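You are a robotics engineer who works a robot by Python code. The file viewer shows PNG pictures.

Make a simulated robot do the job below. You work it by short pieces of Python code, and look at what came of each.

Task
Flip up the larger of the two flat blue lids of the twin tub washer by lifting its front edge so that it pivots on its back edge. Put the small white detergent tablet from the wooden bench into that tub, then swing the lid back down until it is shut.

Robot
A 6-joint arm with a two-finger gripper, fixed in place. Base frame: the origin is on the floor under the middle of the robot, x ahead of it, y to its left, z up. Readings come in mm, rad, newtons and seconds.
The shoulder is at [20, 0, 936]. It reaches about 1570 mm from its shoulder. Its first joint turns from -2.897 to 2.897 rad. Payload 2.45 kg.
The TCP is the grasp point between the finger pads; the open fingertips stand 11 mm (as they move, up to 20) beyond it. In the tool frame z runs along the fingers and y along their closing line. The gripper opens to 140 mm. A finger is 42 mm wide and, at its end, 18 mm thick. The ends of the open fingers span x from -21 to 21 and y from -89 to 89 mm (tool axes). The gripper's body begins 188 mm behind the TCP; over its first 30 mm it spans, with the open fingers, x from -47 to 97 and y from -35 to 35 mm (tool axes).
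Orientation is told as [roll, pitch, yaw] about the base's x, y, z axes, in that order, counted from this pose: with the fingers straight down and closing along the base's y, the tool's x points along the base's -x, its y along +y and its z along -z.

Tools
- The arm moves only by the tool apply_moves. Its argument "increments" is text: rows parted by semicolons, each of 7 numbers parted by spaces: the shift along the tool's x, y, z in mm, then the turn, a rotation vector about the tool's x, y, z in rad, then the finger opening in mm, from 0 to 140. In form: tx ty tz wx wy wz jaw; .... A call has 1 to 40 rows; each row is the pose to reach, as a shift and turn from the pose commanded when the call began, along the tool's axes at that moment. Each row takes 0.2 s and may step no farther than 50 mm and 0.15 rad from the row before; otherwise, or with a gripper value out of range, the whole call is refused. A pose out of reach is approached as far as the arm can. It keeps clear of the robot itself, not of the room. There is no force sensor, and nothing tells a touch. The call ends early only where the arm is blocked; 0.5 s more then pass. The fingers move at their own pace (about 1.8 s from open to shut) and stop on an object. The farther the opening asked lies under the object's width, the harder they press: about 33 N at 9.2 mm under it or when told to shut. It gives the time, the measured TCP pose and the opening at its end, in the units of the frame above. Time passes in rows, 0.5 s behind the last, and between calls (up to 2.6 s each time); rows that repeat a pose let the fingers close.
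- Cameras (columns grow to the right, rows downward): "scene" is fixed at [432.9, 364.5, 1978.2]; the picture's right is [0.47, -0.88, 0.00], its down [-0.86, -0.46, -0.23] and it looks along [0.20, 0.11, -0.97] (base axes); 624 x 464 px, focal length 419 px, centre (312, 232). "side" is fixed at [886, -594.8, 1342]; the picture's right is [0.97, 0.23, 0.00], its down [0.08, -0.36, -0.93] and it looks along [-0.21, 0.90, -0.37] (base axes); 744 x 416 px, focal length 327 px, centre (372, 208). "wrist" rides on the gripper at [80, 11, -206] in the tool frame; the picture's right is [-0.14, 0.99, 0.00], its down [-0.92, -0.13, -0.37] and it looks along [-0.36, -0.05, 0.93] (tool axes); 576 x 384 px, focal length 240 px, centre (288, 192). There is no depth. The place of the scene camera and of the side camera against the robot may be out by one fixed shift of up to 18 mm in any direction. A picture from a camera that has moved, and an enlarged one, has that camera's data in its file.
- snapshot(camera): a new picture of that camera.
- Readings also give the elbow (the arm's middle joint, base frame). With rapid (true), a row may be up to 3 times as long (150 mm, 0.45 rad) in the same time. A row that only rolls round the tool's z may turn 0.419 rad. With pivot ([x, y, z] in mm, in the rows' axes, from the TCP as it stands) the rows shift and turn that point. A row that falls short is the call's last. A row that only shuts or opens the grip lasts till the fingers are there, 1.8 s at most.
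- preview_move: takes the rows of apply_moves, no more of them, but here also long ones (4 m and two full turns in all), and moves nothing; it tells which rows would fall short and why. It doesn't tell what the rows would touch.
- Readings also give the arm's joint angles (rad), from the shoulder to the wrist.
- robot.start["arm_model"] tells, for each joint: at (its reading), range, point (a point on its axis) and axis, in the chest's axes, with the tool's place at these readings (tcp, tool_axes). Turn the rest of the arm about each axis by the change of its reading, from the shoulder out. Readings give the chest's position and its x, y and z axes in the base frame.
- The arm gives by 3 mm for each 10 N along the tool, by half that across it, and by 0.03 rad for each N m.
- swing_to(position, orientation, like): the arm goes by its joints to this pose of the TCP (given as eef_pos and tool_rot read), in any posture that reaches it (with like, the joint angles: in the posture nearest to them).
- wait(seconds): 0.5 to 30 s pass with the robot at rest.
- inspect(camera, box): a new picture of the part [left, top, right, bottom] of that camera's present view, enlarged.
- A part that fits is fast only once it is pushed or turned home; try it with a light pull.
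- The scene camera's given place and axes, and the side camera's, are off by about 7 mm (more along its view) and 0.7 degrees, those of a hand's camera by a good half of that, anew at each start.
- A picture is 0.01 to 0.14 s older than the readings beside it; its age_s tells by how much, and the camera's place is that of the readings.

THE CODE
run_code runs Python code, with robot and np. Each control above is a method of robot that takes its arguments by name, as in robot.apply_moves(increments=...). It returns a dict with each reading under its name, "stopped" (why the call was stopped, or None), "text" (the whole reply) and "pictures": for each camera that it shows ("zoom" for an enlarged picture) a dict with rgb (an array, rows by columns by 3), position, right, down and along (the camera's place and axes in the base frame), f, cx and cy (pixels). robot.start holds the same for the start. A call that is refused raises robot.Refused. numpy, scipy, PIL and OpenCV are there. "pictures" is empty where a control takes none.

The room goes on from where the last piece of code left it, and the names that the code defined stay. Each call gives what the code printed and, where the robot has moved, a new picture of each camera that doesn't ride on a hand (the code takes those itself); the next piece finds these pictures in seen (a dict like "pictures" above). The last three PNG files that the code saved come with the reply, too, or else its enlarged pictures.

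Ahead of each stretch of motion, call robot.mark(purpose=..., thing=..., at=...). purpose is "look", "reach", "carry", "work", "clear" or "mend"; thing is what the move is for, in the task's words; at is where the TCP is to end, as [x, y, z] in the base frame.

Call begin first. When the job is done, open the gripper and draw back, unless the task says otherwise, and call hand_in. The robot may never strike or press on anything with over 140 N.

Request:
begin()

```text
The code runs in /workdir/runs/start0.
time: 0.0
eef_pos: [215.0, 523.7, 1383.2]
tool_rot: [0.002, -0.002, 0.0]
finger_gap: 140.1
joint angles: [-1.215, -0.054, 0.0, 1.593, 0.0, 1.6, 1.215]
elbow: [24.8, 6.5, 1638.8]
chest position: [0.6, 0.2, 936.3]
chest axes: [[1.0, -0.0002, 0.0], [0.0002, 1.0, -0.0001], [0.0, 0.0001, 1.0]]
at 0 s; pictures: scene, side
```

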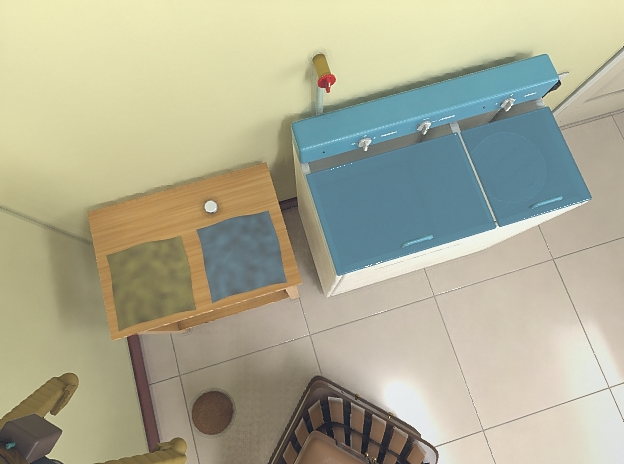

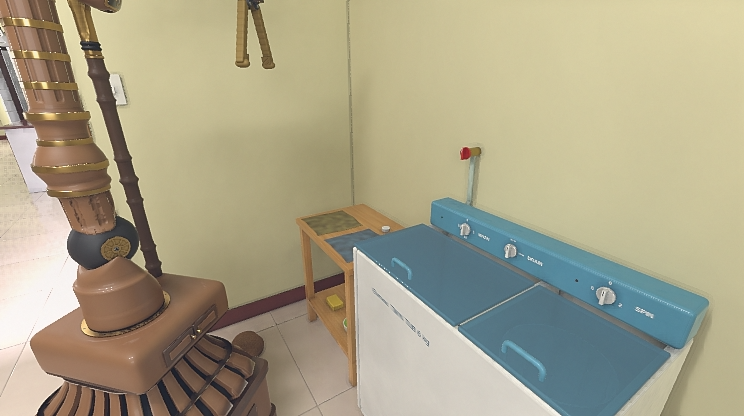

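```python
import numpy as np, json
from PIL import Image
print(robot.start.keys())
print(robot.start["arm_model"])
for k,p in robot.start["pictures"].items():
    print(k,{a:(b if a!='rgb' else b.shape) for a,b in p.items()})
def save(p,name):
    Image.fromarray(np.asarray(p['rgb']).astype(np.uint8)).save(name)
z1=robot.inspect(camera="scene",box=[280,40,600,300])
z2=robot.inspect(camera="side",box=[340,180,730,416])
z3=robot.snapshot(camera="wrist")
print(z1['text'])
for i,z in enumerate([z1,z2,z3]):
    for k,p in z['pictures'].items():
        print(k,{a:(b if a!='rgb' else b.shape) for a,b in p.items()})
        save(p,f'a{i}.png')
```

```text
dict_keys(['stopped', 'text', 'time', 'eef_pos', 'tool_rot', 'finger_gap', 'joint angles', 'elbow', 'chest position', 'chest axes', 'pictures', 'arm_model'])
{'at': [-1.21492, -0.05445, 0.0, 1.59383, -0.0007, 1.60099, 1.21423], 'range': [[-2.86234, 2.86234], [-1.46608, 2.05949], [0.0, 0.0], [0.03491, 2.56563], [-2.86234, 2.86234], [-2.00713, 2.00713], [-3.00197, 3.00197]], 'point': [[20.0, 0.0, -216.9], [20.0, -0.1, 0.3], [16.0, -10.8, 210.0], [23.4, 9.2, 701.8], [84.2, 172.6, 755.5], [214.4, 523.0, 767.3], [214.5, 523.1, 697.3]], 'axis': [[0.0, 0.0001, -1.0], [-0.9373, 0.3484, 0.0], [0.0, 0.0, 0.0], [-0.9373, 0.3484, 0.0], [0.3482, 0.9369, 0.0316], [-0.9373, 0.3484, -0.0006], [0.0011, 0.0011, -1.0]], 'slides': [False, False, False, False, False, False, False], 'tcp': [214.8, 523.4, 447.3], 'tool_axes': [[-1.0, -0.0006, -0.0011], [-0.0006, 1.0, 0.0011], [0.0011, 0.0011, -1.0]]}
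scene {'position': array([ 432.9,  364.5, 1978.2]), 'right': array([ 0.4699, -0.8827,  0.    ]), 'down': array([-0.8595, -0.4575, -0.2278]), 'along': array([ 0.2011,  0.107 , -0.9737]), 'f': 418.7, 'cx': 312.0, 'cy': 232.0, 'age_s': 0.121, 'rgb': (464, 624, 3)}
wrist {'position': array([ 134.2,  535. , 1589.6]), 'right': array([0.1382, 0.9904, 0.0016]), 'down': array([ 0.9204, -0.129 ,  0.369 ]), 'along': array([ 0.3657, -0.0496, -0.9295]), 'f': 240.2, 'cx': 288.0, 'cy': 192.0, 'age_s': 0.127, 'rgb': (384, 576, 3)}
side {'position': array([ 886. , -594.8, 1342. ]), 'right': array([0.9736, 0.2281, 0.    ]), 'down': array([ 0.0842, -0.3596, -0.9293]), 'along': array([-0.2119,  0.9048, -0.3694]), 'f': 327.3, 'cx': 372.0, 'cy': 208.0, 'age_s': 0.136, 'rgb': (416, 744, 3)}
1.78 times; it has an f, cx and cy of its own
zoom {'position': array([ 432.9,  364.5, 1978.2]), 'right': array([ 0.4699, -0.8827,  0.    ]), 'down': array([-0.8595, -0.4575, -0.2278]), 'along': array([ 0.2011,  0.107 , -0.9737]), 'f': 747.2, 'cx': 83.6, 'cy': 342.6, 'age_s': 0.121, 'rgb': (464, 624, 3)}
zoom {'position': array([ 886. , -594.8, 1342. ]), 'right': array([0.9736, 0.2281, 0.    ]), 'down': array([ 0.0842, -0.3596, -0.9293]), 'along': array([-0.2119,  0.9048, -0.3694]), 'f': 577.0, 'cx': 88.3, 'cy': 49.4, 'age_s': 0.136, 'rgb': (416, 744, 3)}
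wrist {'position': array([ 134.2,  535. , 1589.6]), 'right': array([0.1382, 0.9904, 0.0016]), 'down': array([ 0.9204, -0.129 ,  0.369 ]), 'along': array([ 0.3657, -0.0496, -0.9295]), 'f': 240.2, 'cx': 288.0, 'cy': 192.0, 'age_s': 0.127, 'rgb': (384, 576, 3)}
at 0 s; pictures: a0.png, a1.png, a2.png
```

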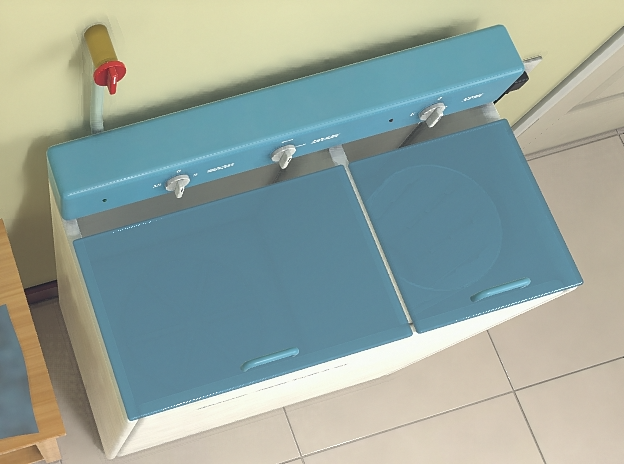

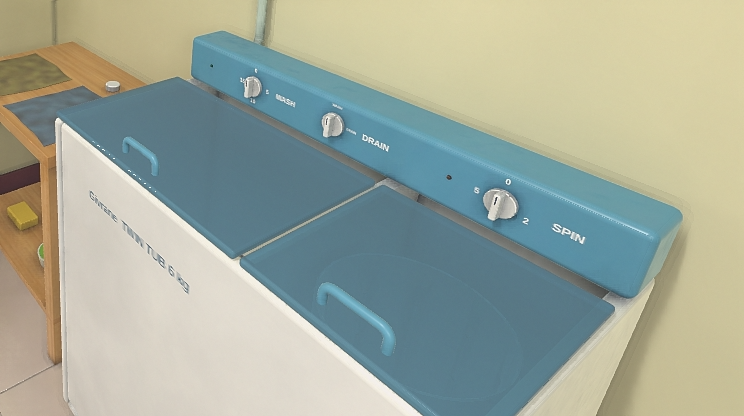

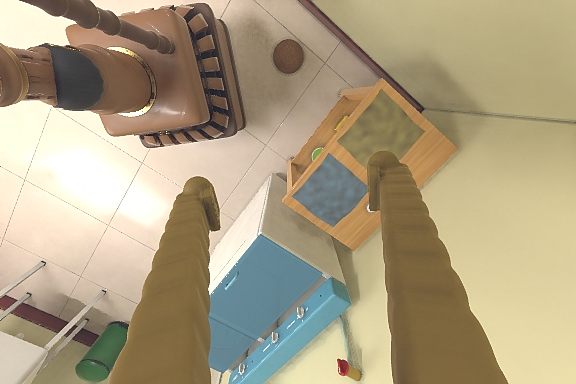

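```python
def zoom(cam,box,name):
    z=robot.inspect(camera=cam,box=box)
    p=z['pictures']['zoom']; save(p,name); 
    print(name,p['f'],p['cx'],p['cy'],p['rgb'].shape)
    return p
Zs1=zoom("scene",[370,200,490,290],'b0.png')
Zd1=zoom("side",[345,215,469,305],'b1.png')
Zs2=zoom("scene",[160,165,280,255],'b2.png')
```

```text
b0.png 2158.6 -296.4 165.0 (464, 624, 3)
b1.png 1513.0 210.2 -32.4 (416, 744, 3)
b2.png 2158.6 786.3 345.4 (464, 624, 3)
at 0 s; pictures: b0.png, b1.png, b2.png
```

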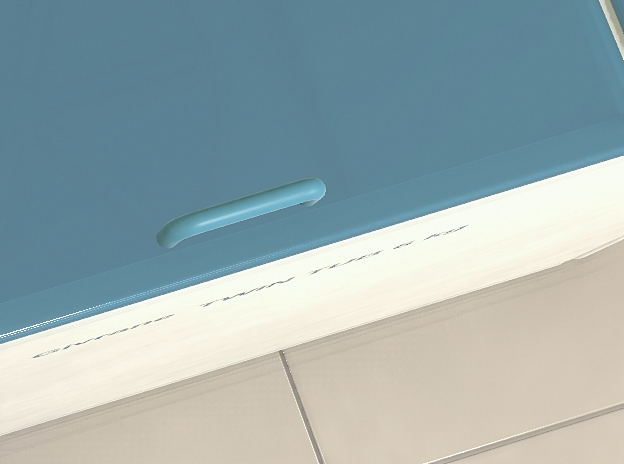

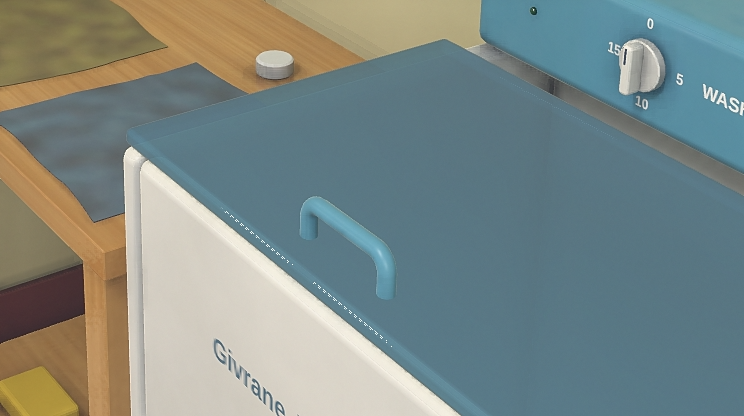

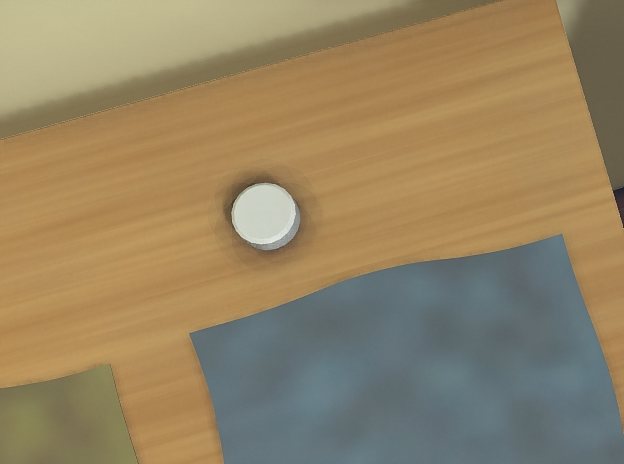

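```python
def ray(p,u,v):
    d=np.array(p['along'])+np.array(p['right'])*(u-p['cx'])/p['f']+np.array(p['down'])*(v-p['cy'])/p['f']
    return np.array(p['position'],float),d/np.linalg.norm(d)
def tri(*obs):
    A=np.zeros((3,3));b=np.zeros(3);rs=[]
    for p,u,v in obs:
        o,d=ray(p,u,v);M=np.eye(3)-np.outer(d,d);A+=M;b+=M@o;rs.append((o,M))
    x=np.linalg.solve(A,b)
    return x,[float(np.linalg.norm(M@(x-o))) for o,M in rs]
def onz(p,u,v,z):
    o,d=ray(p,u,v);return o+d*(z-o[2])/d[2]
def proj(p,X):
    r=np.array(X)-p['position'];return (p['cx']+p['f']*(r@p['right'])/(r@p['along']),p['cy']+p['f']*(r@p['down'])/(r@p['along']))
np.set_printoptions(precision=1,suppress=True)
S0=z1['pictures']['zoom'];D0=z2['pictures']['zoom'];W0=z3['pictures']['wrist']
print('tablet',tri((Zs2,264,213),(Zd1,274.5,58)))
print('FL',tri((S0,129,419),(Zd1,128,132)))
print('BL',tri((S0,73.5,241),(Zd1,446,40)))
print('FR',tri((S0,412,334),(D0,234,254)))
print('BR',tri((S0,344,165),(D0,376,182)))
print('small FL',tri((S0,417,332),(D0,241,259)))
print('small BR',tri((S0,505,120),(D0,614,307)))
print('handle foot L',tri((Zs1,166,240),(Zd1,308.5,236)))
print('handle foot R',tri((Zs1,308,198),(Zd1,385.5,295)))
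print('handle top L',tri((Zs1,180,226),(Zd1,316,203)))
print('handle top R',tri((Zs1,312,188),(Zd1,381,250)))
print('knob1',tri((S0,179,189),(D0,248,88)))
print('knob2',tri((S0,285,158),(D0,328,126)))
print('tap',tri((robot.start['pictures']['scene'],327,82),(robot.start['pictures']['side'],465,153)))
Zs3=zoom("scene",[280,100,400,190],'b0.png')
Zd2=zoom("side",[400,180,524,250],'b1.png')
Zd3=zoom("side",[440,250,600,340],'b2.png')
```

```text
tablet (array([622.6, 842.5, 659.2]), [3.0060511900536633, 3.0060511900536717])
FL (array([597.8, 371.8, 809.7]), [1.329125277580753, 1.32912527758101])
BL (array([816. , 587.9, 812.7]), [2.08383051798705, 2.0838305179870242])
FR (array([933.6,  34.3, 815. ]), [0.5471340579259477, 0.5471340579258718])
BR (array([1150.6,  248.5,  817.2]), [0.7958417993279447, 0.7958417993278732])
small FL (array([941.8,  28.2, 813.6]), [1.2796943518562132, 1.279694351856287])
small BR (array([1358.8,   38.5,  819.4]), [1.5952767450001981, 1.5952767450008758])
handle foot L (array([754.6, 248.4, 815.8]), [0.31190695737303825, 0.31190695737283947])
handle foot R (array([812. , 189.7, 817.7]), [0.35641394583172875, 0.3564139458317931])
handle top L (array([758.5, 247.7, 841.2]), [0.17524428568641412, 0.1752442856862362])
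handle top R (array([808.1, 194.2, 846.3]), [0.9532483034928575, 0.9532483034928614])
knob1 (array([959.8, 471. , 856.1]), [2.79770193458891, 2.7977019345889382])
knob2 (array([1089. ,  342.5,  858.3]), [2.7952937145346843, 2.7952937145347225])
tap (array([ 948. ,  600.1, 1096.7]), [3.895111354130951, 3.8951113541307447])
b0.png 2158.6 167.6 680.5 (464, 624, 3)
b1.png 1945.3 -162.9 166.4 (416, 744, 3)
b2.png 1513.0 -312.1 -194.1 (416, 744, 3)
at 0 s; pictures: b0.png, b1.png, b2.png
```

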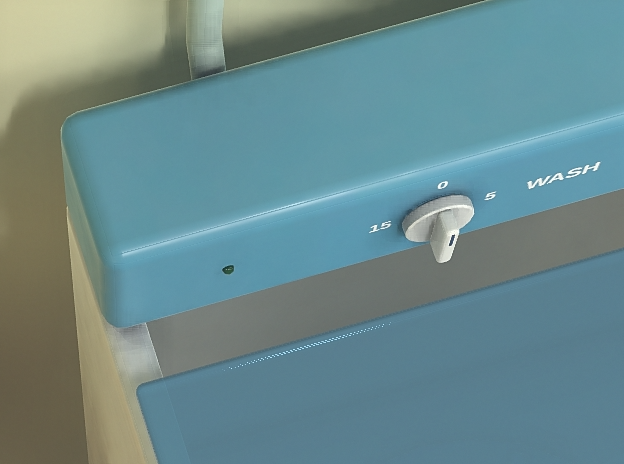

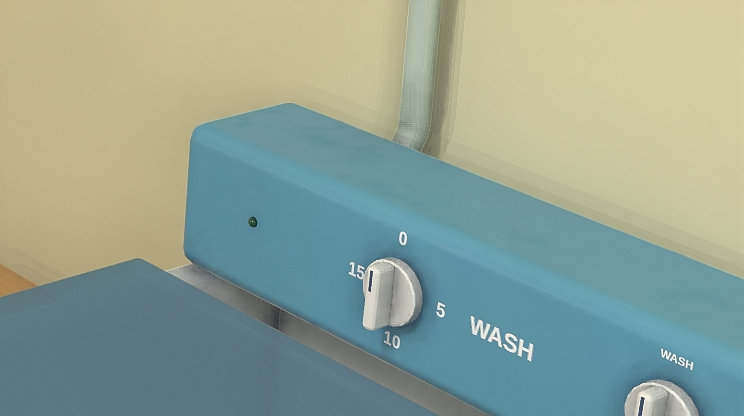

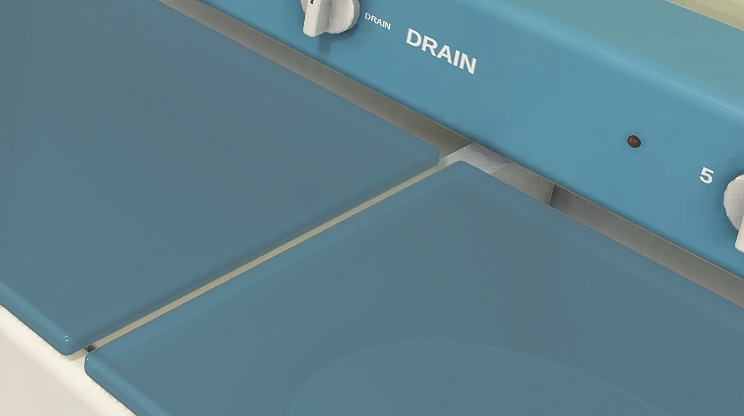

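```python
Zg=zoom("side",[190,0,330,80],'b0.png')
Zh=zoom("side",[370,245,440,290],'b1.png')
Zh2=zoom("side",[470,325,580,395],'b2.png')
```

```text
b0.png 1702.2 954.4 1081.6 (416, 744, 3)
b1.png 3026.0 66.9 -342.0 (416, 744, 3)
b2.png 1945.3 -537.3 -695.3 (416, 744, 3)
at 0 s; pictures: b0.png, b1.png, b2.png
```

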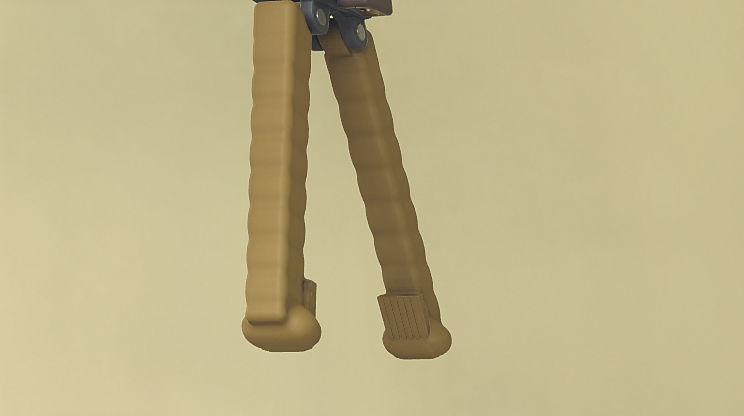

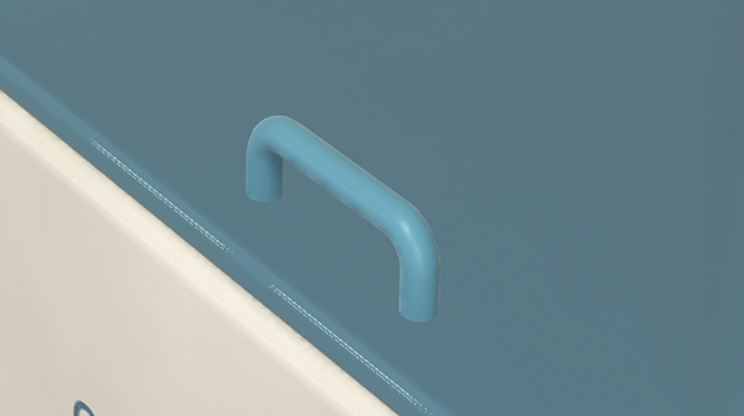

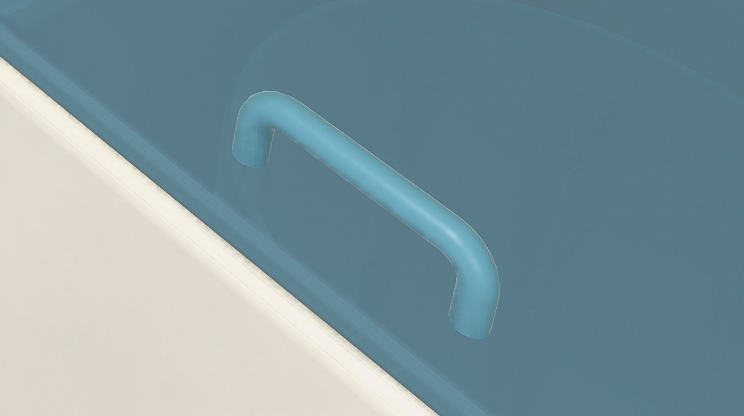

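```python
Zw=zoom("wrist",[150,120,450,320],'b0.png')
Zg2=zoom("scene",[0,330,200,464],'b1.png')
Zt=zoom("scene",[240,30,400,230],'b2.png')
```

```text
b0.png 461.2 265.0 138.2 (384, 576, 3)
b1.png 1306.4 973.4 -259.8 (464, 624, 3)
b2.png 971.4 293.4 468.6 (464, 624, 3)
at 0 s; pictures: b0.png, b1.png, b2.png
```

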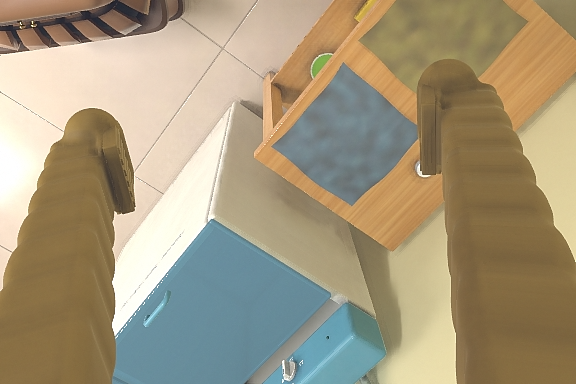

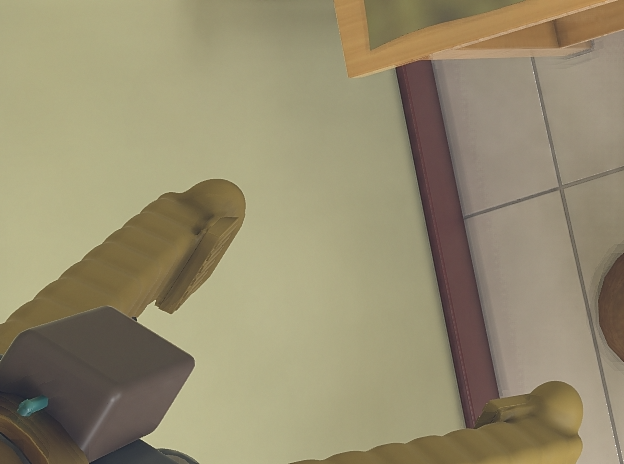

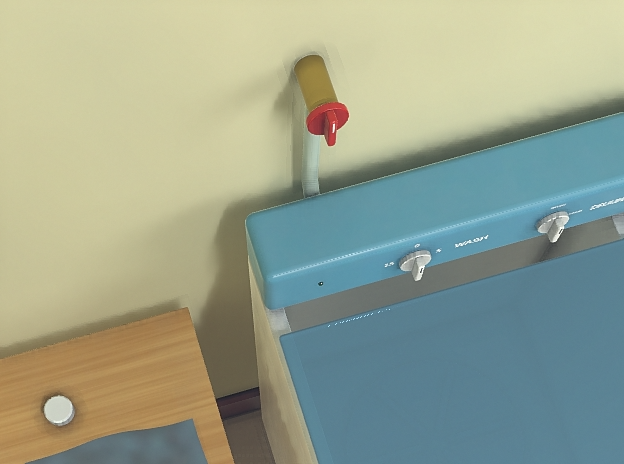

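```python
from scipy.spatial.transform import Rotation as Rot, Slerp
from scipy.optimize import least_squares
np.set_printoptions(precision=2,suppress=True)
a0=np.radians(44.8); dh=np.array([np.cos(a0),np.sin(a0),0]); lh=np.array([-np.sin(a0),np.cos(a0),0]); zh=np.array([0,0,1.])
O=np.array([597.8,371.8,0])
def w(X): X=np.array(X)-O; return np.array([X@dh,X@lh,X[2]])
SC=robot.start['pictures']['scene'];SD=robot.start['pictures']['side']
print('tap base',w(tri((Zt,310,68),(SD,477,151))[0]))
print('tap knob',w(tri((Zt,327,118),(SD,466,153))[0]))
print('bench BR',w(onz(Zt,188,308,642)), 'bench BL',w(onz(SC,88,210,642)))
print('green lamp',w(tri((Zs3,228,269),(Zd2,252,222))[0]))
print('knob tip bottom',w(tri((Zs3,443,261),(Zd2,369,327))[0]))
print('knob tip top',w(tri((Zs3,453,233),(Zd2,372,266))[0]))
print('console top front L',w(tri((Zs3,115,255),(Zd2,196,130))[0]))
print('console top back L',w(tri((Zs3,66,120),(Zd2,290,104))[0]))
print('lid BL',w(tri((Zs3,138,386),(Zd2,138,259))[0]))
print('skirting',w(onz(Zt,240,415,0)))
am=robot.start['arm_model']; CH=np.array([0,0,936.])
q0=np.array(am['at']);
def fk(q,allp=False):
    R=np.eye(3);t=np.zeros(3);pts=[]
    for i in range(7):
        ax=np.array(am['axis'][i]);pt=np.array(am['point'][i])
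        pts.append(R@pt+t+CH)
        if np.linalg.norm(ax)<.5: continue
        Ri=Rot.from_rotvec(ax/np.linalg.norm(ax)*(q[i]-q0[i])).as_matrix()
        t=t+R@(pt-Ri@pt);R=R@Ri
    P=R@np.array(am['tcp'])+t+CH; Rt=R@np.array(am['tool_axes']).T
    return (P,Rt,pts) if allp else (P,Rt)
idx=[0,1,3,4,5,6]
def ik(P,R,qs):
    def f(x):
        q=np.zeros(7);q[idx]=x;p,r=fk(q)
        return np.r_[(p-P)/300,Rot.from_matrix(r@R.T).as_rotvec()]
    s=least_squares(f,np.array(qs)[idx]);q=np.zeros(7);q[idx]=s.x;return q,s.cost
def Rtool(phi,yaw=None):
    yaw=a0 if yaw is None else yaw
    d=np.array([np.cos(yaw),np.sin(yaw),0]);l=np.array([-np.sin(yaw),np.cos(yaw),0])
    phi=np.radians(phi);z=np.cos(phi)*d-np.sin(phi)*zh
    return np.column_stack([np.cross(l,z),l,z])
def W(d,l,z): return O+d*dh+l*lh+z*zh
R0=np.diag([-1.,1,-1])
def rpy2R(r): return Rot.from_euler('xyz',r).as_matrix()@R0
P0=np.array(robot.start['eef_pos']);
H=w([783.3,219,841]);print(H)
q=q0.copy()
Pa=W(-90,H[1],900);Ra=Rtool(15)
sl=Slerp([0,1],Rot.from_matrix([R0,Ra]))
for t in np.linspace(0,1,11):
    q,c=ik(P0+(Pa-P0)*t,sl(t).as_matrix(),q);print(round(t,1),q,round(c,6))
for th in range(0,111,10):
    t=np.radians(th);r=np.array([H[0]+5-303,841-810])
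    d=303+r[0]*np.cos(t)+r[1]*np.sin(t);z=810-r[0]*np.sin(t)+r[1]*np.cos(t)
    q,c=ik(W(d,H[1],z),Rtool(th-8),q);print(th,q,round(c,6),w(fk(q,True)[2][5]))
```

```text
tap base [ 471.77  -84.2  1097.31]
tap knob [ 413.51  -84.96 1096.01]
bench BR [453.88  99.09 642.  ] bench BL [463.39 710.78 642.  ]
green lamp [343.32 -63.76 854.99]
knob tip bottom [ 321.3  -185.68  837.7 ]
knob tip top [ 319.36 -185.39  877.33]
console top front L [350.24  -0.64 896.18]
console top back L [434.73   2.14 897.14]
lid BL [306.71   0.14 813.21]
skirting [465.24  52.05   0.  ]
[  23.96 -239.13  841.  ]
0.0 [-1.21 -0.05  0.    1.59 -0.    1.6   1.21] 0.0
0.1 [-1.16 -0.13  0.    1.76 -0.09  1.41  1.1 ] 0.0
0.2 [-1.08 -0.19  0.    1.92 -0.17  1.2   0.99] 0.0
0.3 [-0.99 -0.25  0.    2.08 -0.23  0.97  0.88] 0.0
0.4 [-0.86 -0.28  0.    2.23 -0.26  0.7   0.74] 0.0
0.5 [-0.69 -0.28  0.    2.37 -0.21  0.4   0.51] 0.0
0.6 [-0.5  -0.23  0.    2.49  0.69  0.11 -0.58] 0.0
0.7 [-0.3  -0.12  0.    2.59  2.24  0.35 -2.35] 0.0
0.8 [-0.11  0.07  0.    2.64  2.33  0.72 -2.68] 0.0
0.9 [ 0.05  0.29  0.    2.63  2.28  1.03 -2.91] 0.0
1.0 [ 0.17  0.5   0.    2.56  2.17  1.26 -3.07] 0.0
0 [ 0.    0.88  0.    2.4   2.34  1.8  -3.24] 0.0 [-287.93 -239.17  796.47]
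10 [-0.01  0.69  0.    2.42  2.37  1.51 -3.12] 0.0 [-281.3  -239.17  899.29]
20 [-0.04  0.51  0.    2.39  2.35  1.19 -2.97] 0.0 [-256.92 -239.17  999.4 ]
30 [-0.08  0.39  0.    2.3   2.24  0.86 -2.76] 0.0 [-215.52 -239.16 1093.75]
40 [-0.14  0.32  0.    2.16  1.97  0.58 -2.42] 0.0 [-158.38 -239.15 1179.48]
50 [-0.2   0.31  0.    2.    1.38  0.43 -1.78] 0.0 [ -87.21 -239.13 1253.97]
60 [-0.26  0.35  0.    1.81  0.7   0.49 -1.06] 0.0 [  -4.21 -239.12 1314.97]
70 [-0.32  0.43  0.    1.59  0.33  0.71 -0.67] 0.0 [  88.14 -239.13 1360.64]
80 [-0.36  0.54  0.    1.34  0.15  0.98 -0.49] 0.0 [ 187.01 -239.13 1389.59]
90 [-0.4   0.69  0.    1.04  0.05  1.28 -0.39] 0.0 [ 289.42 -239.13 1400.92]
100 [-0.44  0.91  0.    0.62 -0.01  1.64 -0.35] 0.0 [ 392.24 -239.13 1394.3 ]
110 [-0.47  1.15  0.    0.16 -0.07  1.95 -0.34] 0.006398 [ 447.28 -223.4  1365.43]
at 0 s; pictures: none, as the robot has not moved
```

```python
FLIP=np.diag([-1.,-1,1])
def Ru(phi,yaw=None): return Rtool(phi,yaw)@FLIP
cmdP=P0.copy(); cmdR=R0.copy(); cmdJ=140.
def rows(poses):
    out=[]
    for P,R,j in poses:
        t=cmdR.T@(np.array(P)-cmdP); r=Rot.from_matrix(cmdR.T@R).as_rotvec()
        out.append(' '.join(f'{v:.2f}' for v in t)+' '+' '.join(f'{v:.5f}' for v in r)+f' {j:.1f}')
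    return '; '.join(out)
def steps(poses):
    p,r=cmdP,cmdR;m=[]
    for P,R,j in poses:
        m.append((np.linalg.norm(P-p),Rot.from_matrix(r.T@R).magnitude()));p,r=P,R
    return np.array(m)
def go(poses):
    global cmdP,cmdR,cmdJ,last
    res=robot.apply_moves(increments=rows(poses)); last=res
    cmdP,cmdR,cmdJ=np.array(poses[-1][0],float),poses[-1][1],poses[-1][2]
    print(res['text'])
    Pm=np.array(res['eef_pos']);Rm=rpy2R(res['tool_rot'])
    print('stopped',res['stopped'],'w',w(Pm),'err(tool)',cmdR.T@(Pm-cmdP),'roterr deg',np.degrees(Rot.from_matrix(cmdR.T@Rm).as_rotvec()))
    return res
qg=np.array([0,0.88,0,2.4,2.34,1.8,-0.1])
Ppre=W(-65,H[1],885);Rpre=Ru(0)
qpre,c=ik(Ppre,Rpre,qg);print(qpre,c)
for t in np.linspace(0,1,11):
    q=q0+(qpre-q0)*t;P,R,pts=fk(q,True);print(round(t,1),P,w(P),R[:,2],w(pts[5]))
q=qg
for th in range(0,101,10):
    t=np.radians(th);r=np.array([H[0]+8-303,838-810])
    d=303+r[0]*np.cos(t)+r[1]*np.sin(t);z=810-r[0]*np.sin(t)+r[1]*np.cos(t)
    q,c=ik(W(d,H[1],z),Ru(th-12),q);print(th,q,round(c,6))
```

```text
[ 0.15  0.71  0.    2.55  2.21  1.64 -0.09] 6.1742372753261936e-27
0.0 [ 214.8  523.4 1383.3] [-164.94  377.45 1383.3 ] [ 0.  0. -1.] [-165.51  377.44 1703.3 ]
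0.1 [ 222.98  526.94 1298.54] [-156.64  374.19 1298.54] [-0.27 -0.05 -0.96] [ -84.4   323.15 1606.07]
0.2 [ 235.16  529.13 1234.1 ] [-146.46  367.17 1234.1 ] [-0.53 -0.   -0.85] [ -25.96  248.23 1505.64]
0.3 [ 257.99  532.93 1187.64] [-127.58  353.78 1187.64] [-0.72  0.14 -0.68] [   5.85  160.26 1404.78]
0.4 [ 297.93  536.26 1154.05] [ -96.9   328.   1154.05] [-0.81  0.34 -0.48] [   9.49   67.35 1306.19]
0.5 [ 358.36  532.5  1126.49] [ -56.66  282.74 1126.49] [-0.77  0.58 -0.27] [ -14.16  -22.56 1212.42]
0.6 [ 437.46  512.46 1097.79] [ -14.66  212.79 1097.79] [-0.59  0.8  -0.09] [ -62.02 -102.45 1125.76]
0.7 [ 527.31  467.3  1061.77] [  17.28  117.44 1061.77] [-0.3   0.95  0.04] [-129.27 -166.71 1048.24]
0.8 [ 614.84  391.59 1014.42] [  26.03    2.03 1014.42] [0.05 0.99 0.1 ] [-209.89 -211.65  981.51]
0.9 [684.21 285.61 954.74] [   0.58 -122.05  954.74] [0.41 0.91 0.09] [-297.28 -235.63  926.84]
1.0 [720.18 156.32 885.  ] [ -65.   -239.13  885.  ] [ 0.71  0.7  -0.  ] [-385.   -239.12  885.05]
0 [-0.01  0.92  0.    2.38  2.34  1.89 -0.12] 0.0
10 [-0.01  0.73  0.    2.42  2.37  1.61 -0.01] 0.0
20 [-0.03  0.56  0.    2.39  2.37  1.29  0.13] 0.0
30 [-0.08  0.42  0.    2.32  2.3   0.97  0.31] 0.0
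40 [-0.13  0.34  0.    2.2   2.1   0.67  0.59] 0.0
50 [-0.19  0.32  0.    2.04  1.63  0.46  1.11] 0.0
60 [-0.25  0.34  0.    1.85  0.91  0.44  1.87] 0.0
70 [-0.3   0.41  0.    1.65  0.43  0.62  2.37] 0.0
80 [-0.35  0.51  0.    1.41  0.2   0.88  2.61] 0.0
90 [-0.39  0.65  0.    1.13  0.09  1.17  2.73] 0.0
100 [-0.43  0.84  0.    0.77  0.01  1.5   2.79] 0.0
at 0 s; pictures: none, as the robot has not moved
```

```python
Ppre=W(-55,H[1],890);Rpre=Ru(5)
print(Rot.from_matrix(R0.T@Rpre).as_rotvec())
sl=Slerp([0,1],Rot.from_matrix([R0,Rpre]))
def path1(t):
    # quadratic bezier, control point high and in front of the handle
    C=W(-70,-150,1180)
    P=(1-t)**2*P0+2*t*(1-t)*C+t*t*Ppre
    return P,sl(t).as_matrix()
q=q0.copy()
for t in np.linspace(0,1,21):
    P,R=path1(t);q,c=ik(P,R,q);print(round(t,2),w(P),R[:,2],q,round(c,6))
```

```text
[-1.67  0.69  1.83]
0.0 [-164.59  377.52 1383.2 ] [ 0.  0. -1.] [-1.21 -0.05  0.    1.59 -0.    1.6   1.21] 0.0
0.05 [-155.33  325.86 1362.66] [-0.03  0.09 -1.  ] [-1.08 -0.1   0.    1.68  0.07  1.5   1.17] 0.0
0.1 [-146.47  276.4  1341.69] [-0.05  0.17 -0.98] [-0.95 -0.13  0.    1.76  0.15  1.41  1.11] 0.0
0.15 [-138.    229.13 1320.29] [-0.07  0.26 -0.96] [-0.81 -0.16  0.    1.83  0.24  1.33  1.04] 0.0
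0.2 [-129.94  184.05 1298.45] [-0.07  0.34 -0.94] [-0.67 -0.16  0.    1.89  0.34  1.27  0.96] 0.0
0.25 [-122.27  141.16 1276.18] [-0.07  0.43 -0.9 ] [-0.54 -0.16  0.    1.95  0.44  1.21  0.88] 0.0
0.3 [-115.    100.46 1253.47] [-0.06  0.51 -0.86] [-0.42 -0.15  0.    2.    0.56  1.17  0.79] 0.0
0.35 [-108.13   61.96 1230.33] [-0.04  0.58 -0.81] [-0.32 -0.12  0.    2.05  0.67  1.14  0.71] 0.0
0.4 [-101.65   25.65 1206.75] [-0.01  0.65 -0.76] [-0.22 -0.09  0.    2.1   0.79  1.11  0.63] 0.0
0.45 [ -95.58   -8.48 1182.74] [ 0.03  0.71 -0.7 ] [-0.14 -0.06  0.    2.14  0.91  1.09  0.55] 0.0
0.5 [ -89.9  -40.4 1158.3] [ 0.07  0.76 -0.64] [-0.07 -0.01  0.    2.19  1.03  1.08  0.48] 0.0
0.55 [ -84.62  -70.14 1133.42] [ 0.13  0.8  -0.58] [-0.01  0.04  0.    2.23  1.15  1.08  0.4 ] 0.0
0.6 [ -79.73  -97.68 1108.11] [ 0.18  0.84 -0.52] [0.04 0.09 0.   2.27 1.27 1.08 0.33] 0.0
0.65 [ -75.25 -123.04 1082.37] [ 0.24  0.86 -0.45] [0.08 0.15 0.   2.31 1.39 1.09 0.26] 0.0
0.7 [ -71.16 -146.2  1056.19] [ 0.31  0.87 -0.39] [0.11 0.21 0.   2.35 1.52 1.11 0.2 ] 0.0
0.75 [ -67.47 -167.17 1029.58] [ 0.37  0.87 -0.33] [0.13 0.27 0.   2.38 1.65 1.15 0.14] 0.0
0.8 [ -64.18 -185.94 1002.53] [ 0.44  0.85 -0.27] [0.15 0.34 0.   2.42 1.77 1.19 0.08] 0.0
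0.85 [ -61.29 -202.53  975.05] [ 0.51  0.83 -0.22] [0.16 0.41 0.   2.45 1.89 1.25 0.03] 0.0
0.9 [ -58.8  -216.92  947.13] [ 0.58  0.8  -0.17] [ 0.16  0.48  0.    2.48  2.01  1.32 -0.  ] 0.0
0.95 [ -56.7  -229.12  918.78] [ 0.64  0.75 -0.12] [ 0.15  0.56  0.    2.51  2.12  1.41 -0.02] 0.0
1.0 [ -55.   -239.13  890.  ] [ 0.71  0.7  -0.09] [ 0.13  0.64  0.    2.54  2.24  1.51 -0.03] 0.0
at 0 s; pictures: none, as the robot has not moved
```

```python
def ease(n,k=0.2):
    # trapezoid speed profile, n steps
    t=(np.arange(n)+0.5)/n
    v=np.minimum(1,np.minimum(t,1-t)/k)
    s=np.cumsum(v);return s/s[-1]
poses=[(*path1(t),140-10*t) for t in ease(27)]
print(steps(poses).max(0))
pv=robot.preview_move(increments=rows(poses));print(pv['text'])
robot.mark(purpose="reach",thing="handle of the larger blue lid",at=[float(v) for v in Ppre])
r1=go(poses)
W1=robot.snapshot(camera="wrist")['pictures']['wrist'];save(W1,'w1.png')
```

```text
[48.44  0.12]
every row is in reach
time: 6.0
eef_pos: [726.6, 163.8, 889.2]
tool_rot: [-0.004, 1.48, -2.365]
finger_gap: 131.2
joint angles: [0.124, 0.637, 0.0, 2.538, 2.239, 1.501, -0.026]
elbow: [470.0, -58.5, 1470.6]
joints allow a turn about the tool's z of: [2.967, -2.967]
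chest position: [0.7, 0.1, 936.3]
chest axes: [[1.0, -0.0002, -0.0001], [0.0002, 1.0, 0.0], [0.0001, 0.0, 1.0]]
stopped None w [ -55.17 -238.35  889.2 ] err(tool) [-0.81 -0.78 -0.1 ] roterr deg [-0.07 -0.2   0.03]
at 6 s; pictures: scene, side, w1.png
```

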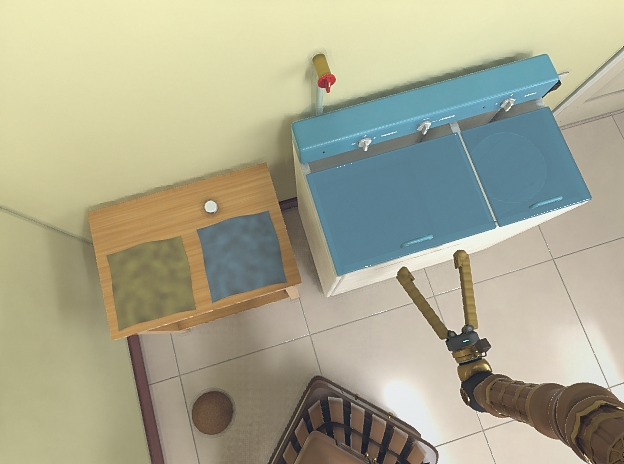

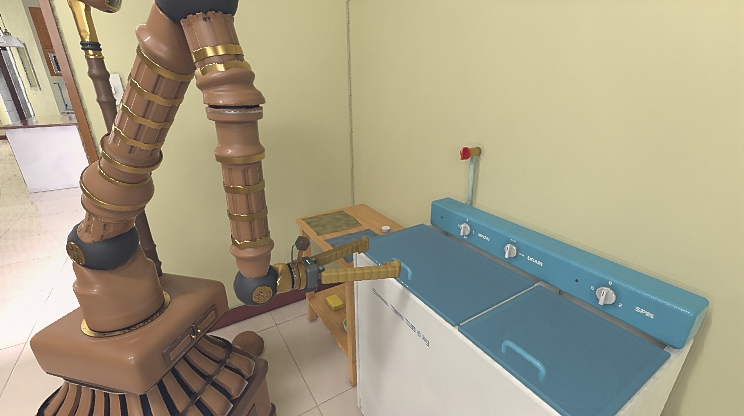

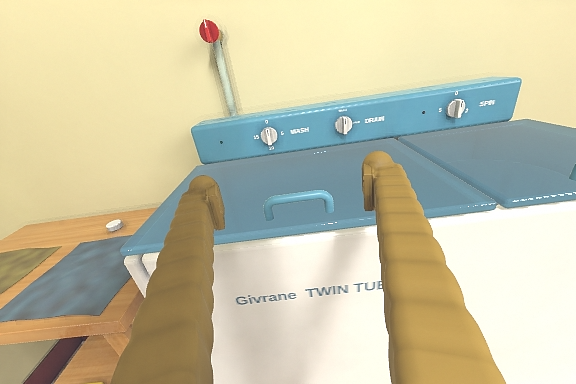

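```python
A_w=zoom("wrist",[170,130,410,260],'b0.png')
A_s=zoom("scene",[380,222,484,300],'b1.png')
A_d=zoom("side",[320,228,444,298],'b2.png')
print({k:v for k,v in W1.items() if k!='rgb'})
```

```text
b0.png 576.5 283.2 184.8 (384, 576, 3)
b1.png 2490.7 -401.8 59.5 (464, 624, 3)
b2.png 1945.3 312.6 -118.9 (416, 744, 3)
{'position': array([595. ,  15.5, 988.4]), 'right': array([ 0.69, -0.71, -0.14]), 'down': array([-0.41, -0.23, -0.88]), 'along': array([ 0.6 ,  0.66, -0.45]), 'f': 240.2, 'cx': 288.0, 'cy': 192.0, 'age_s': 0.117}
at 6 s; pictures: b0.png, b1.png, b2.png
```

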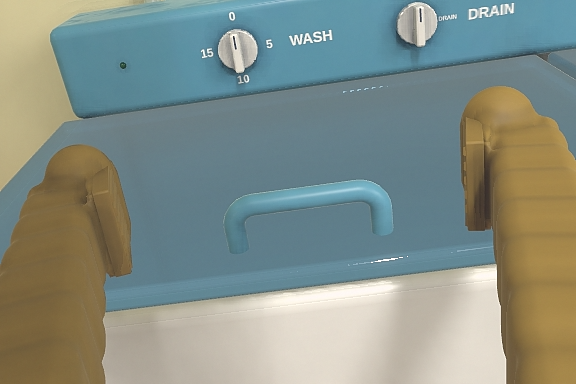

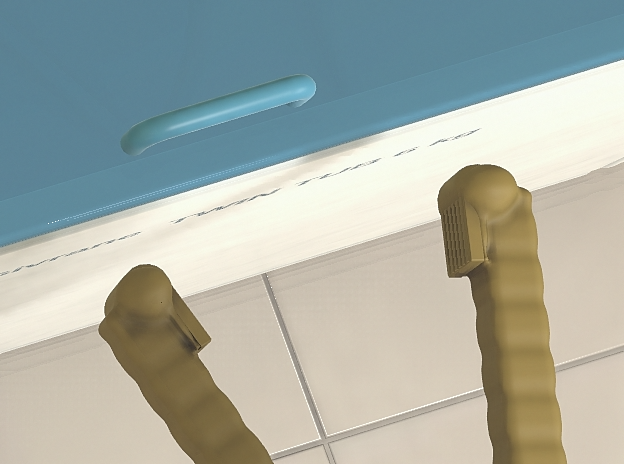

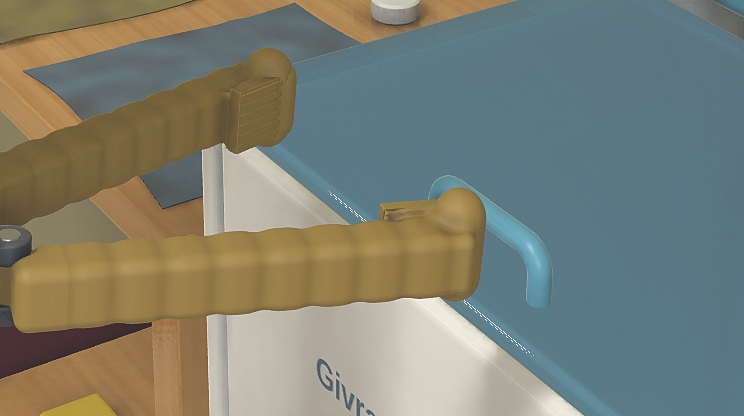

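```python
B_w=zoom("wrist",[250,165,346,229],'b0.png')
B_w2=zoom("wrist",[400,70,544,166],'b1.png')
B_w3=zoom("wrist",[60,200,180,280],'b2.png')
```

```text
b0.png 1441.2 228.0 162.0 (384, 576, 3)
b1.png 960.8 -448.0 488.0 (384, 576, 3)
b2.png 1153.0 1094.4 -38.4 (384, 576, 3)
at 6 s; pictures: b0.png, b1.png, b2.png
```

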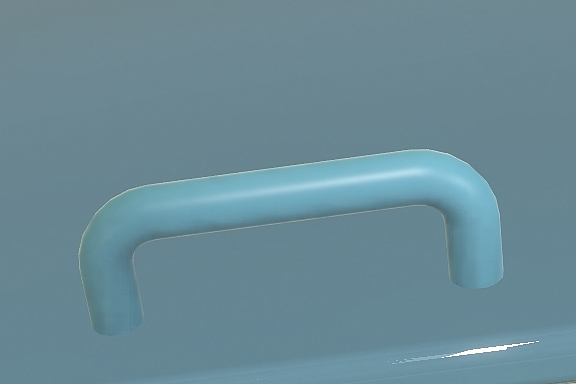

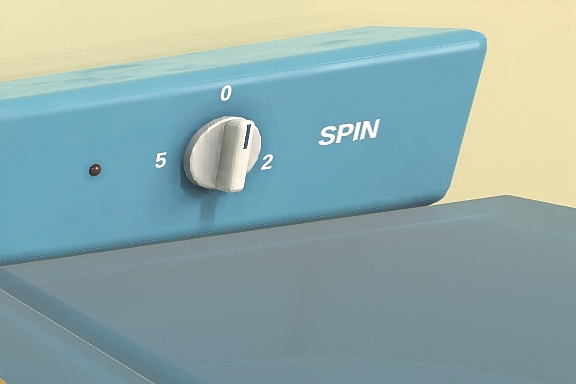

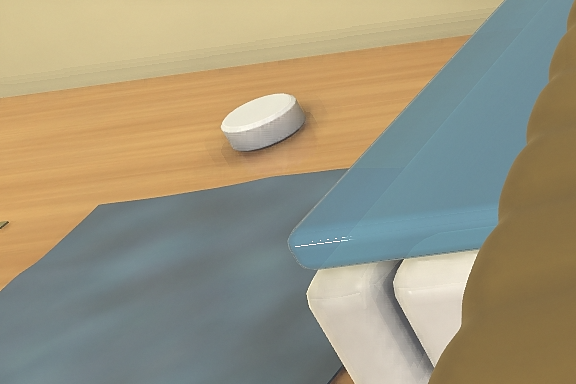

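```python
B_s=zoom("scene",[410,80,530,170],'b0.png')
B_d=zoom("side",[225,225,349,310],'b1.png')
B_s2=zoom("scene",[420,310,524,410],'b2.png')
```

```text
b0.png 2158.6 -502.6 783.6 (464, 624, 3)
b1.png 1602.0 788.0 -83.2 (416, 744, 3)
b2.png 1942.8 -430.4 -361.9 (464, 624, 3)
at 6 s; pictures: b0.png, b1.png, b2.png
```

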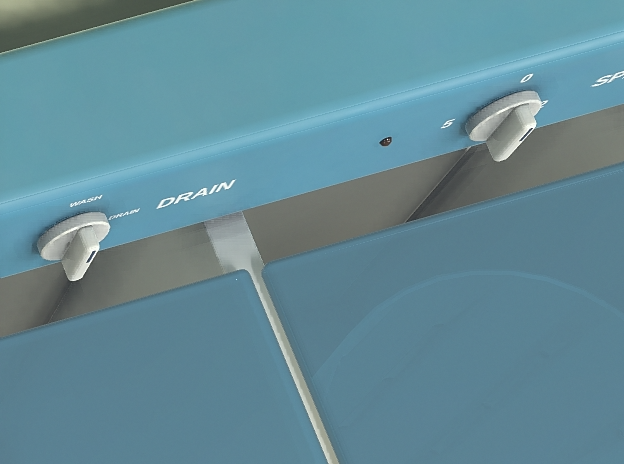

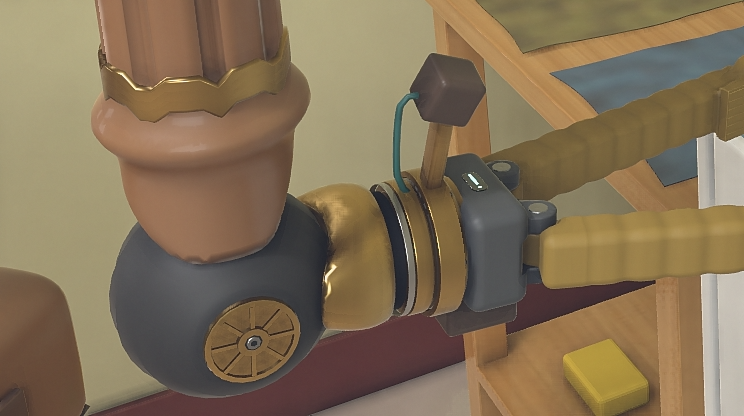

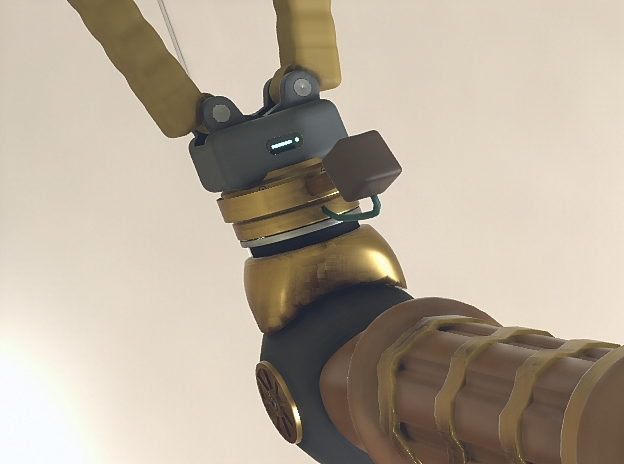

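```python
np.set_printoptions(precision=2,suppress=True)
P1=np.array(r1['eef_pos']);R1=rpy2R(r1['tool_rot'])
R0m=rpy2R(robot.start['tool_rot'])
print('cam in tool 0',R0m.T@(W0['position']-P0),'1',R1.T@(W1['position']-P1))
def camR(p): return np.column_stack([p['right'],p['down'],p['along']])
def kind(p):
    if np.allclose(p['position'],SC['position'],atol=.5): return 0
    if np.allclose(p['position'],SD['position'],atol=.5): return 1
    return 2
def corr(p,x):
    k=kind(p);c=x[6*k:6*k+6];R=camR(p)
    pos=np.array(p['position'])+R@c[:3]+(x[18:21] if k<2 else 0)
    R2=R@Rot.from_rotvec(c[3:]/1000).as_matrix()
    return dict(position=pos,right=R2[:,0],down=R2[:,1],along=R2[:,2],f=p['f'],cx=p['cx'],cy=p['cy'])
static={
 'green':[(Zs3,228,269,1.5),(Zd2,252,222,1.5),(A_w,122.5,65.5,1)],
 'red':[(B_s,385.5,141.5,1.5),(Zd3,634,141,1.5),(B_w2,95,170,1)],
 'footL':[(A_s,132,145,3),(Zh,264,193,2),(B_w,118,324,2.5)],
 'footR':[(A_s,296,96,4),(Zh,418,313,2),(B_w,477,277,2.5)],
 'tablet':[(Zs2,264,213,1.5),(Zd1,274.5,58,1.5),(B_w3,258,112,1.5)],
 'clothBL':[(Zs2,190,333,1.5),(Zd1,197,63,1.5),(B_w3,99,204,1.5),(Zw,417,126,2)],
 'clothBR':[(Zs2,562,235,1.5),(Zw,352,205,1.5)],
 'tap':[(Zt,327,118,2.5),(SD,466,153,1.5),(W1,209,31,1.5)],
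 'zero1':[(Zs3,442.5,185,1.5),(Zd2,403,238,1.5),(A_w,232,16.5,1)],
 'five1':[(Zs3,490,196,1.5),(Zd2,440.5,310,1.5),(A_w,269,44,1)],
 'zero3':[(B_s,526,78,1.5),(D0,508.5,182,1),(B_w2,226,93,1)],
 'five3':[(B_s,448,124,1.5),(D0,476.5,190,1),(B_w2,160.5,160,1)],
}
names=list(static)
def toolpts(y):
    xs,ys1,zs1,ys0,zs0,px,py,pz,hub=y
    T=lambda P,R,v:P+R@np.array(v)
    # tool y points to the right (-l) when camera is up
    ax=np.array(fk(np.array(r1['joint angles']),True)[2]);fa=ax[5]-ax[4];pa=np.cross(fa,R1[:,2]);pa/=np.linalg.norm(pa);pa*=np.sign(pa@lh)
    wc=T(P1,R1,[0,0,-320])
    return [(T(P1,R1,[xs,-ys1,zs1]),[(A_s,146,291,2.5),(A_d,270,72,2.5),(A_w,78,176,2.5)]),
            (T(P1,R1,[xs,ys1,zs1]),[(A_s,492,191,2.5),(A_d,459,213,2.5),(A_w,497,120,2.5)]),
            (T(P1,R1,[px,-py,pz]),[(B_s2,221,113,1.5),(B_d,504,167,1.5)]),
            (T(P1,R1,[px,py,pz]),[(B_s2,303,87,1.5),(B_d,539,208,1.5)]),
            (wc-hub*pa,[(B_d,254,343,3)]),(wc+hub*pa,[(B_s2,277,403,5)]),
            (T(P0,R0m,[xs,-ys0,zs0]),[(Zg,261,329,4),(Zw,92,135,3)]),(T(P0,R0m,[-xs,-ys0,zs0]),[(Zg,300,329,4),(Zg2,556,409,4)]),
            (T(P0,R0m,[xs,ys0,zs0]),[(Zg,401,340,4),(Zw,447,87,3)]),(T(P0,R0m,[-xs,ys0,zs0]),[(Zg,433,340,4),(Zg2,217,207,4)])]
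sig=np.r_[[4,4,6,7,7,7]*2,[2.5,2.5,3,4,4,4],[8,8,8]]
def resid(v):
    x=v[:21];y=v[21:30];X=v[30:].reshape(-1,3);r=list(x/sig)
    for n,Xi in zip(names,X):
        for p,u,vv,s in static[n]:
            a,b=proj(corr(p,x),Xi);r+=[(a-u)/s,(b-vv)/s]
    for Xi,ob in toolpts(y):
        for p,u,vv,s in ob:
            a,b=proj(corr(p,x),Xi);r+=[(a-u)/s,(b-vv)/s]
    D=dict(zip(names,X))
    r+=[(D['green'][2]-D['red'][2])/.5,(D['zero1'][2]-D['zero3'][2])/.7,(D['footL'][2]-D['footR'][2])/.5,(D['clothBL'][2]-D['clothBR'][2])/1.5]
    r+=[(y[4]-0.5)/1.5]
    return np.array(r)
v0=np.r_[np.zeros(21),[10,73,1,78,0,20,20,-170,55],np.concatenate([tri(*[(p,u,v) for p,u,v,s in static[n]])[0] for n in names])]
sol=least_squares(resid,v0,loss='soft_l1');v=sol.x;xc=v[:21]
print('cost',sol.cost,len(sol.fun));print(xc.reshape(-1,3));print('tool',v[21:30])
for n,Xi in zip(names,v[30:].reshape(-1,3)):print(n,Xi,w(Xi))
print(np.round(sol.fun[21:],1))
```

```text
cam in tool 0 [  80.39   11.71 -206.54] 1 [  80.86   12.73 -206.04]
cost 16.59845621172397 138
[[ -0.22   1.16  11.04]
 [  0.46   7.39  -2.42]
 [ -0.22  -0.82  -1.04]
 [  4.81   3.15   7.57]
 [ -3.02   0.24   2.2 ]
 [ -4.41  -2.41   3.21]
 [ -3.36  -0.96 -10.98]]
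tool [  13.8    78.32   -0.48   82.7    -0.77   18.01   22.69 -179.67   46.48]
green [883.84 558.51 852.19] [334.53 -69.06 852.19]
red [1230.66  210.78  852.28] [ 335.6  -560.19  852.28]
footL [753.37 241.99 814.68] [  18.92 -201.73  814.68]
footR [809.9  184.93 814.71] [  18.83 -282.05  814.71]
tablet [623.74 824.69 663.69] [337.53 303.08 663.69]
clothBL [537.78 830.01 648.73] [280.28 367.43 648.73]
clothBR [702.29 657.5  648.83] [275.45 129.1  648.83]
tap [ 947.81  594.06 1089.42] [ 404.97  -88.92 1089.42]
zero1 [968.66 473.58 884.65] [ 334.87 -189.1   884.65]
five1 [991.48 450.73 852.1 ] [ 334.96 -221.39  852.1 ]
zero3 [1280.18  161.34  884.79] [ 335.9  -630.17  884.79]
five3 [1256.98  183.87  852.76] [ 335.31 -597.83  852.76]
[ 0.2  0.2  0.3 -0.2 -0.3 -0.1  0.1 -0.2 -0.2  0.2 -0.   0.2  0.9 -0.1
  0.1  0.1 -0.4 -0.  -0.1  0.2  0.3 -0.4  0.1  0.5 -0.1  0.2  0.2  0.4
 -0.1 -0.3  0.1  0.2 -0.4 -0.5  0.2  0.2  4.8  1.6  0.2  0.   0.5 -0.4
  0.1 -0.2 -0.3  0.  -0.   0.1  0.2 -0.1  0.   0.2 -0.4 -0.3  0.1 -0.
  0.1  0.1 -0.2 -0.   0.3 -0.1 -0.1 -0.2 -0.1  0.3 -0.2  0.1  0.1  0.1
  0.1 -0.1 -0.4  1.  -0.3 -0.2  0.2  0.2 -1.6 -0.4  0.1  0.8 -0.2  0.
  0.1 -0.3 -1.   0.  -0.2 -0.2  0.2 -0.1  0.3 -0.5 -0.4  0.1  0.   0.3
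  0.9 -1.1  0.2  0.1  0.2  0.4 -0.7 -0.   0.3 -1.1  0.1 -0.2 -0.2 -0.2
 -0.2 -0.2 -0.1 -0.1 -0.8]
at 6 s; pictures: none, as the robot has not moved
```

```python
import cv2
C=lambda p:corr(p,xc)
def onplane(p,u,v,n,c):
    o,d=ray(C(p),u,v);return o+d*((c-o@n)/(d@n))
def ond(p,u,v,dd): return w(onplane(p,u,v,dh,dd+O@dh))
def wz(p,u,v,z): return w(onplane(p,u,v,zh,z))
def wl(p,u,v,l): return w(onplane(p,u,v,lh,l+O@lh))
def tw(*obs):
    X,e=tri(*[(C(p),u,v) for p,u,v in obs]);return w(X),np.round(e,1)
print('bar top',ond(B_w,290,166,18.9),'bar bottom',ond(B_w,296,221,18.9),'bar mid',ond(B_w,293,193.5,18.9))
print('outer L',ond(B_w,80,262,18.9),'outer R',ond(B_w,499,215,18.9),ond(B_w,503,270,18.9),'inner R',ond(B_w,450,278,18.9))
print('lid back edge',wz(Zs3,170,376,814.7),wz(Zs3,620,249,814.7),wz(B_s,5,337,814.7),wz(B_s,235,270,814.7))
print('lid back edge side',wz(Zd2,150,263,814.7),wz(Zd2,450,410,814.7),wz(Zd3,430,143,814.7))
print('lid back edge wrist',wz(A_w,100,117,814.7),wz(A_w,400,72,814.7))
print('lid left edge',wz(Zs3,143,420,814.7),wz(S0,125,405,814.7),'right edge',wz(B_s,300,385,814.7))
print('front edge scene',wz(A_s,10,243,810),wz(A_s,610,62,810))
print('front lower edge wrist',ond(A_w,200,297,-5),ond(A_w,450,271,-5))
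print('knob tip top',tw((Zs3,453,233),(Zd2,372,266),(A_w,234,33)))
print('knob tip bottom',tw((Zs3,443,261),(Zd2,369,327),(A_w,239,72)))
print('tap base',tw((Zt,310,68),(SD,477,151)))
print('skirting',wz(Zt,240,415,0))
print('bench',wz(Zt,188,308,647),wz(SC,88,210,647))
def tool1(X): return R1.T@(X-P1)
def tt(*obs):
    X,e=tri(*[(C(p),u,v) for p,u,v in obs]);return tool1(X),np.round(e,1)
print('pad L rear top',tt((A_s,211,340),(A_d,240,94)))
print('pad L front top',tt((A_s,178,295),(A_d,281,79),(A_w,112,166)))
for uv in [(240,94),(281,79),(281,135),(237,152)]:
    o,d=ray(C(A_d),*uv)
    for yy in (-60,-66): 
        X=o+d*((yy-(o-P1)@R1[:,1])/(d@R1[:,1]));print(uv,tool1(X))
print('cam top',tt((B_s2,375,132),(B_d,478,62)),tt((B_s2,365,180),(B_d,448,88)))
print('tablet bottom',wl(B_w3,270,146,303))
```

```text
bar top [  18.9  -244.67  848.23] bar bottom [  18.9  -244.33  834.85] bar mid [  18.9 -244.5  841.6]
outer L [  18.9  -196.59  831.65] outer R [  18.9  -287.69  829.86] [  18.9  -287.78  815.91] inner R [  18.9  -276.12  815.58]
lid back edge [297.75 -24.95 814.7 ] [ 298.27 -293.39  814.7 ] [ 298.05 -326.82  814.7 ] [ 299.55 -468.45  814.7 ]
lid back edge side [295.15 -20.25 814.7 ] [ 304.94 -260.28  814.7 ] [ 296.07 -470.89  814.7 ]
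lid back edge wrist [291.68 -46.63 814.7 ] [ 300.12 -345.87  814.7 ]
lid left edge [277.04  -2.95 814.7 ] [ 17.15  -5.72 814.7 ] right edge [ 222.36 -478.18  814.7 ]
front edge scene [  -7.87 -131.75  810.  ] [  -7.51 -432.71  810.  ]
front lower edge wrist [  -5.   -180.22  803.54] [  -5.   -312.15  800.49]
knob tip top (array([ 311.44, -189.72,  872.82]), array([0.8, 0.4, 1.2]))
knob tip bottom (array([ 313.23, -189.14,  833.75]), array([0.6, 0.7, 0.4]))
tap base (array([ 463.68,  -88.82, 1089.84]), array([0.1, 0.1]))
skirting [453.41  39.84   0.  ]
bench [437.85  91.34 647.  ] [444.79 688.25 647.  ]
pad L rear top (array([ 15.15, -59.21, -27.69]), array([0.1, 0.1]))
pad L front top (array([ 16.44, -64.31,  -3.91]), array([2.2, 1.4, 1. ]))
(240, 94) [ 14.72 -60.   -27.29]
(240, 94) [ 11.44 -66.   -23.61]
(281, 79) [ 18.41 -60.    -5.08]
(281, 79) [ 15.16 -66.    -1.21]
(281, 135) [-11.46 -60.    -2.76]
(281, 135) [-14.97 -66.     1.12]
(237, 152) [-15.59 -60.   -26.86]
(237, 152) [-19.12 -66.   -23.17]
cam top (array([  97.46,   18.19, -208.68]), array([0.8, 0.8])) (array([  83.95,   11.14, -224.64]), array([3.3, 3.3]))
tablet bottom [332.62 303.   641.41]
at 6 s; pictures: none, as the robot has not moved
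```

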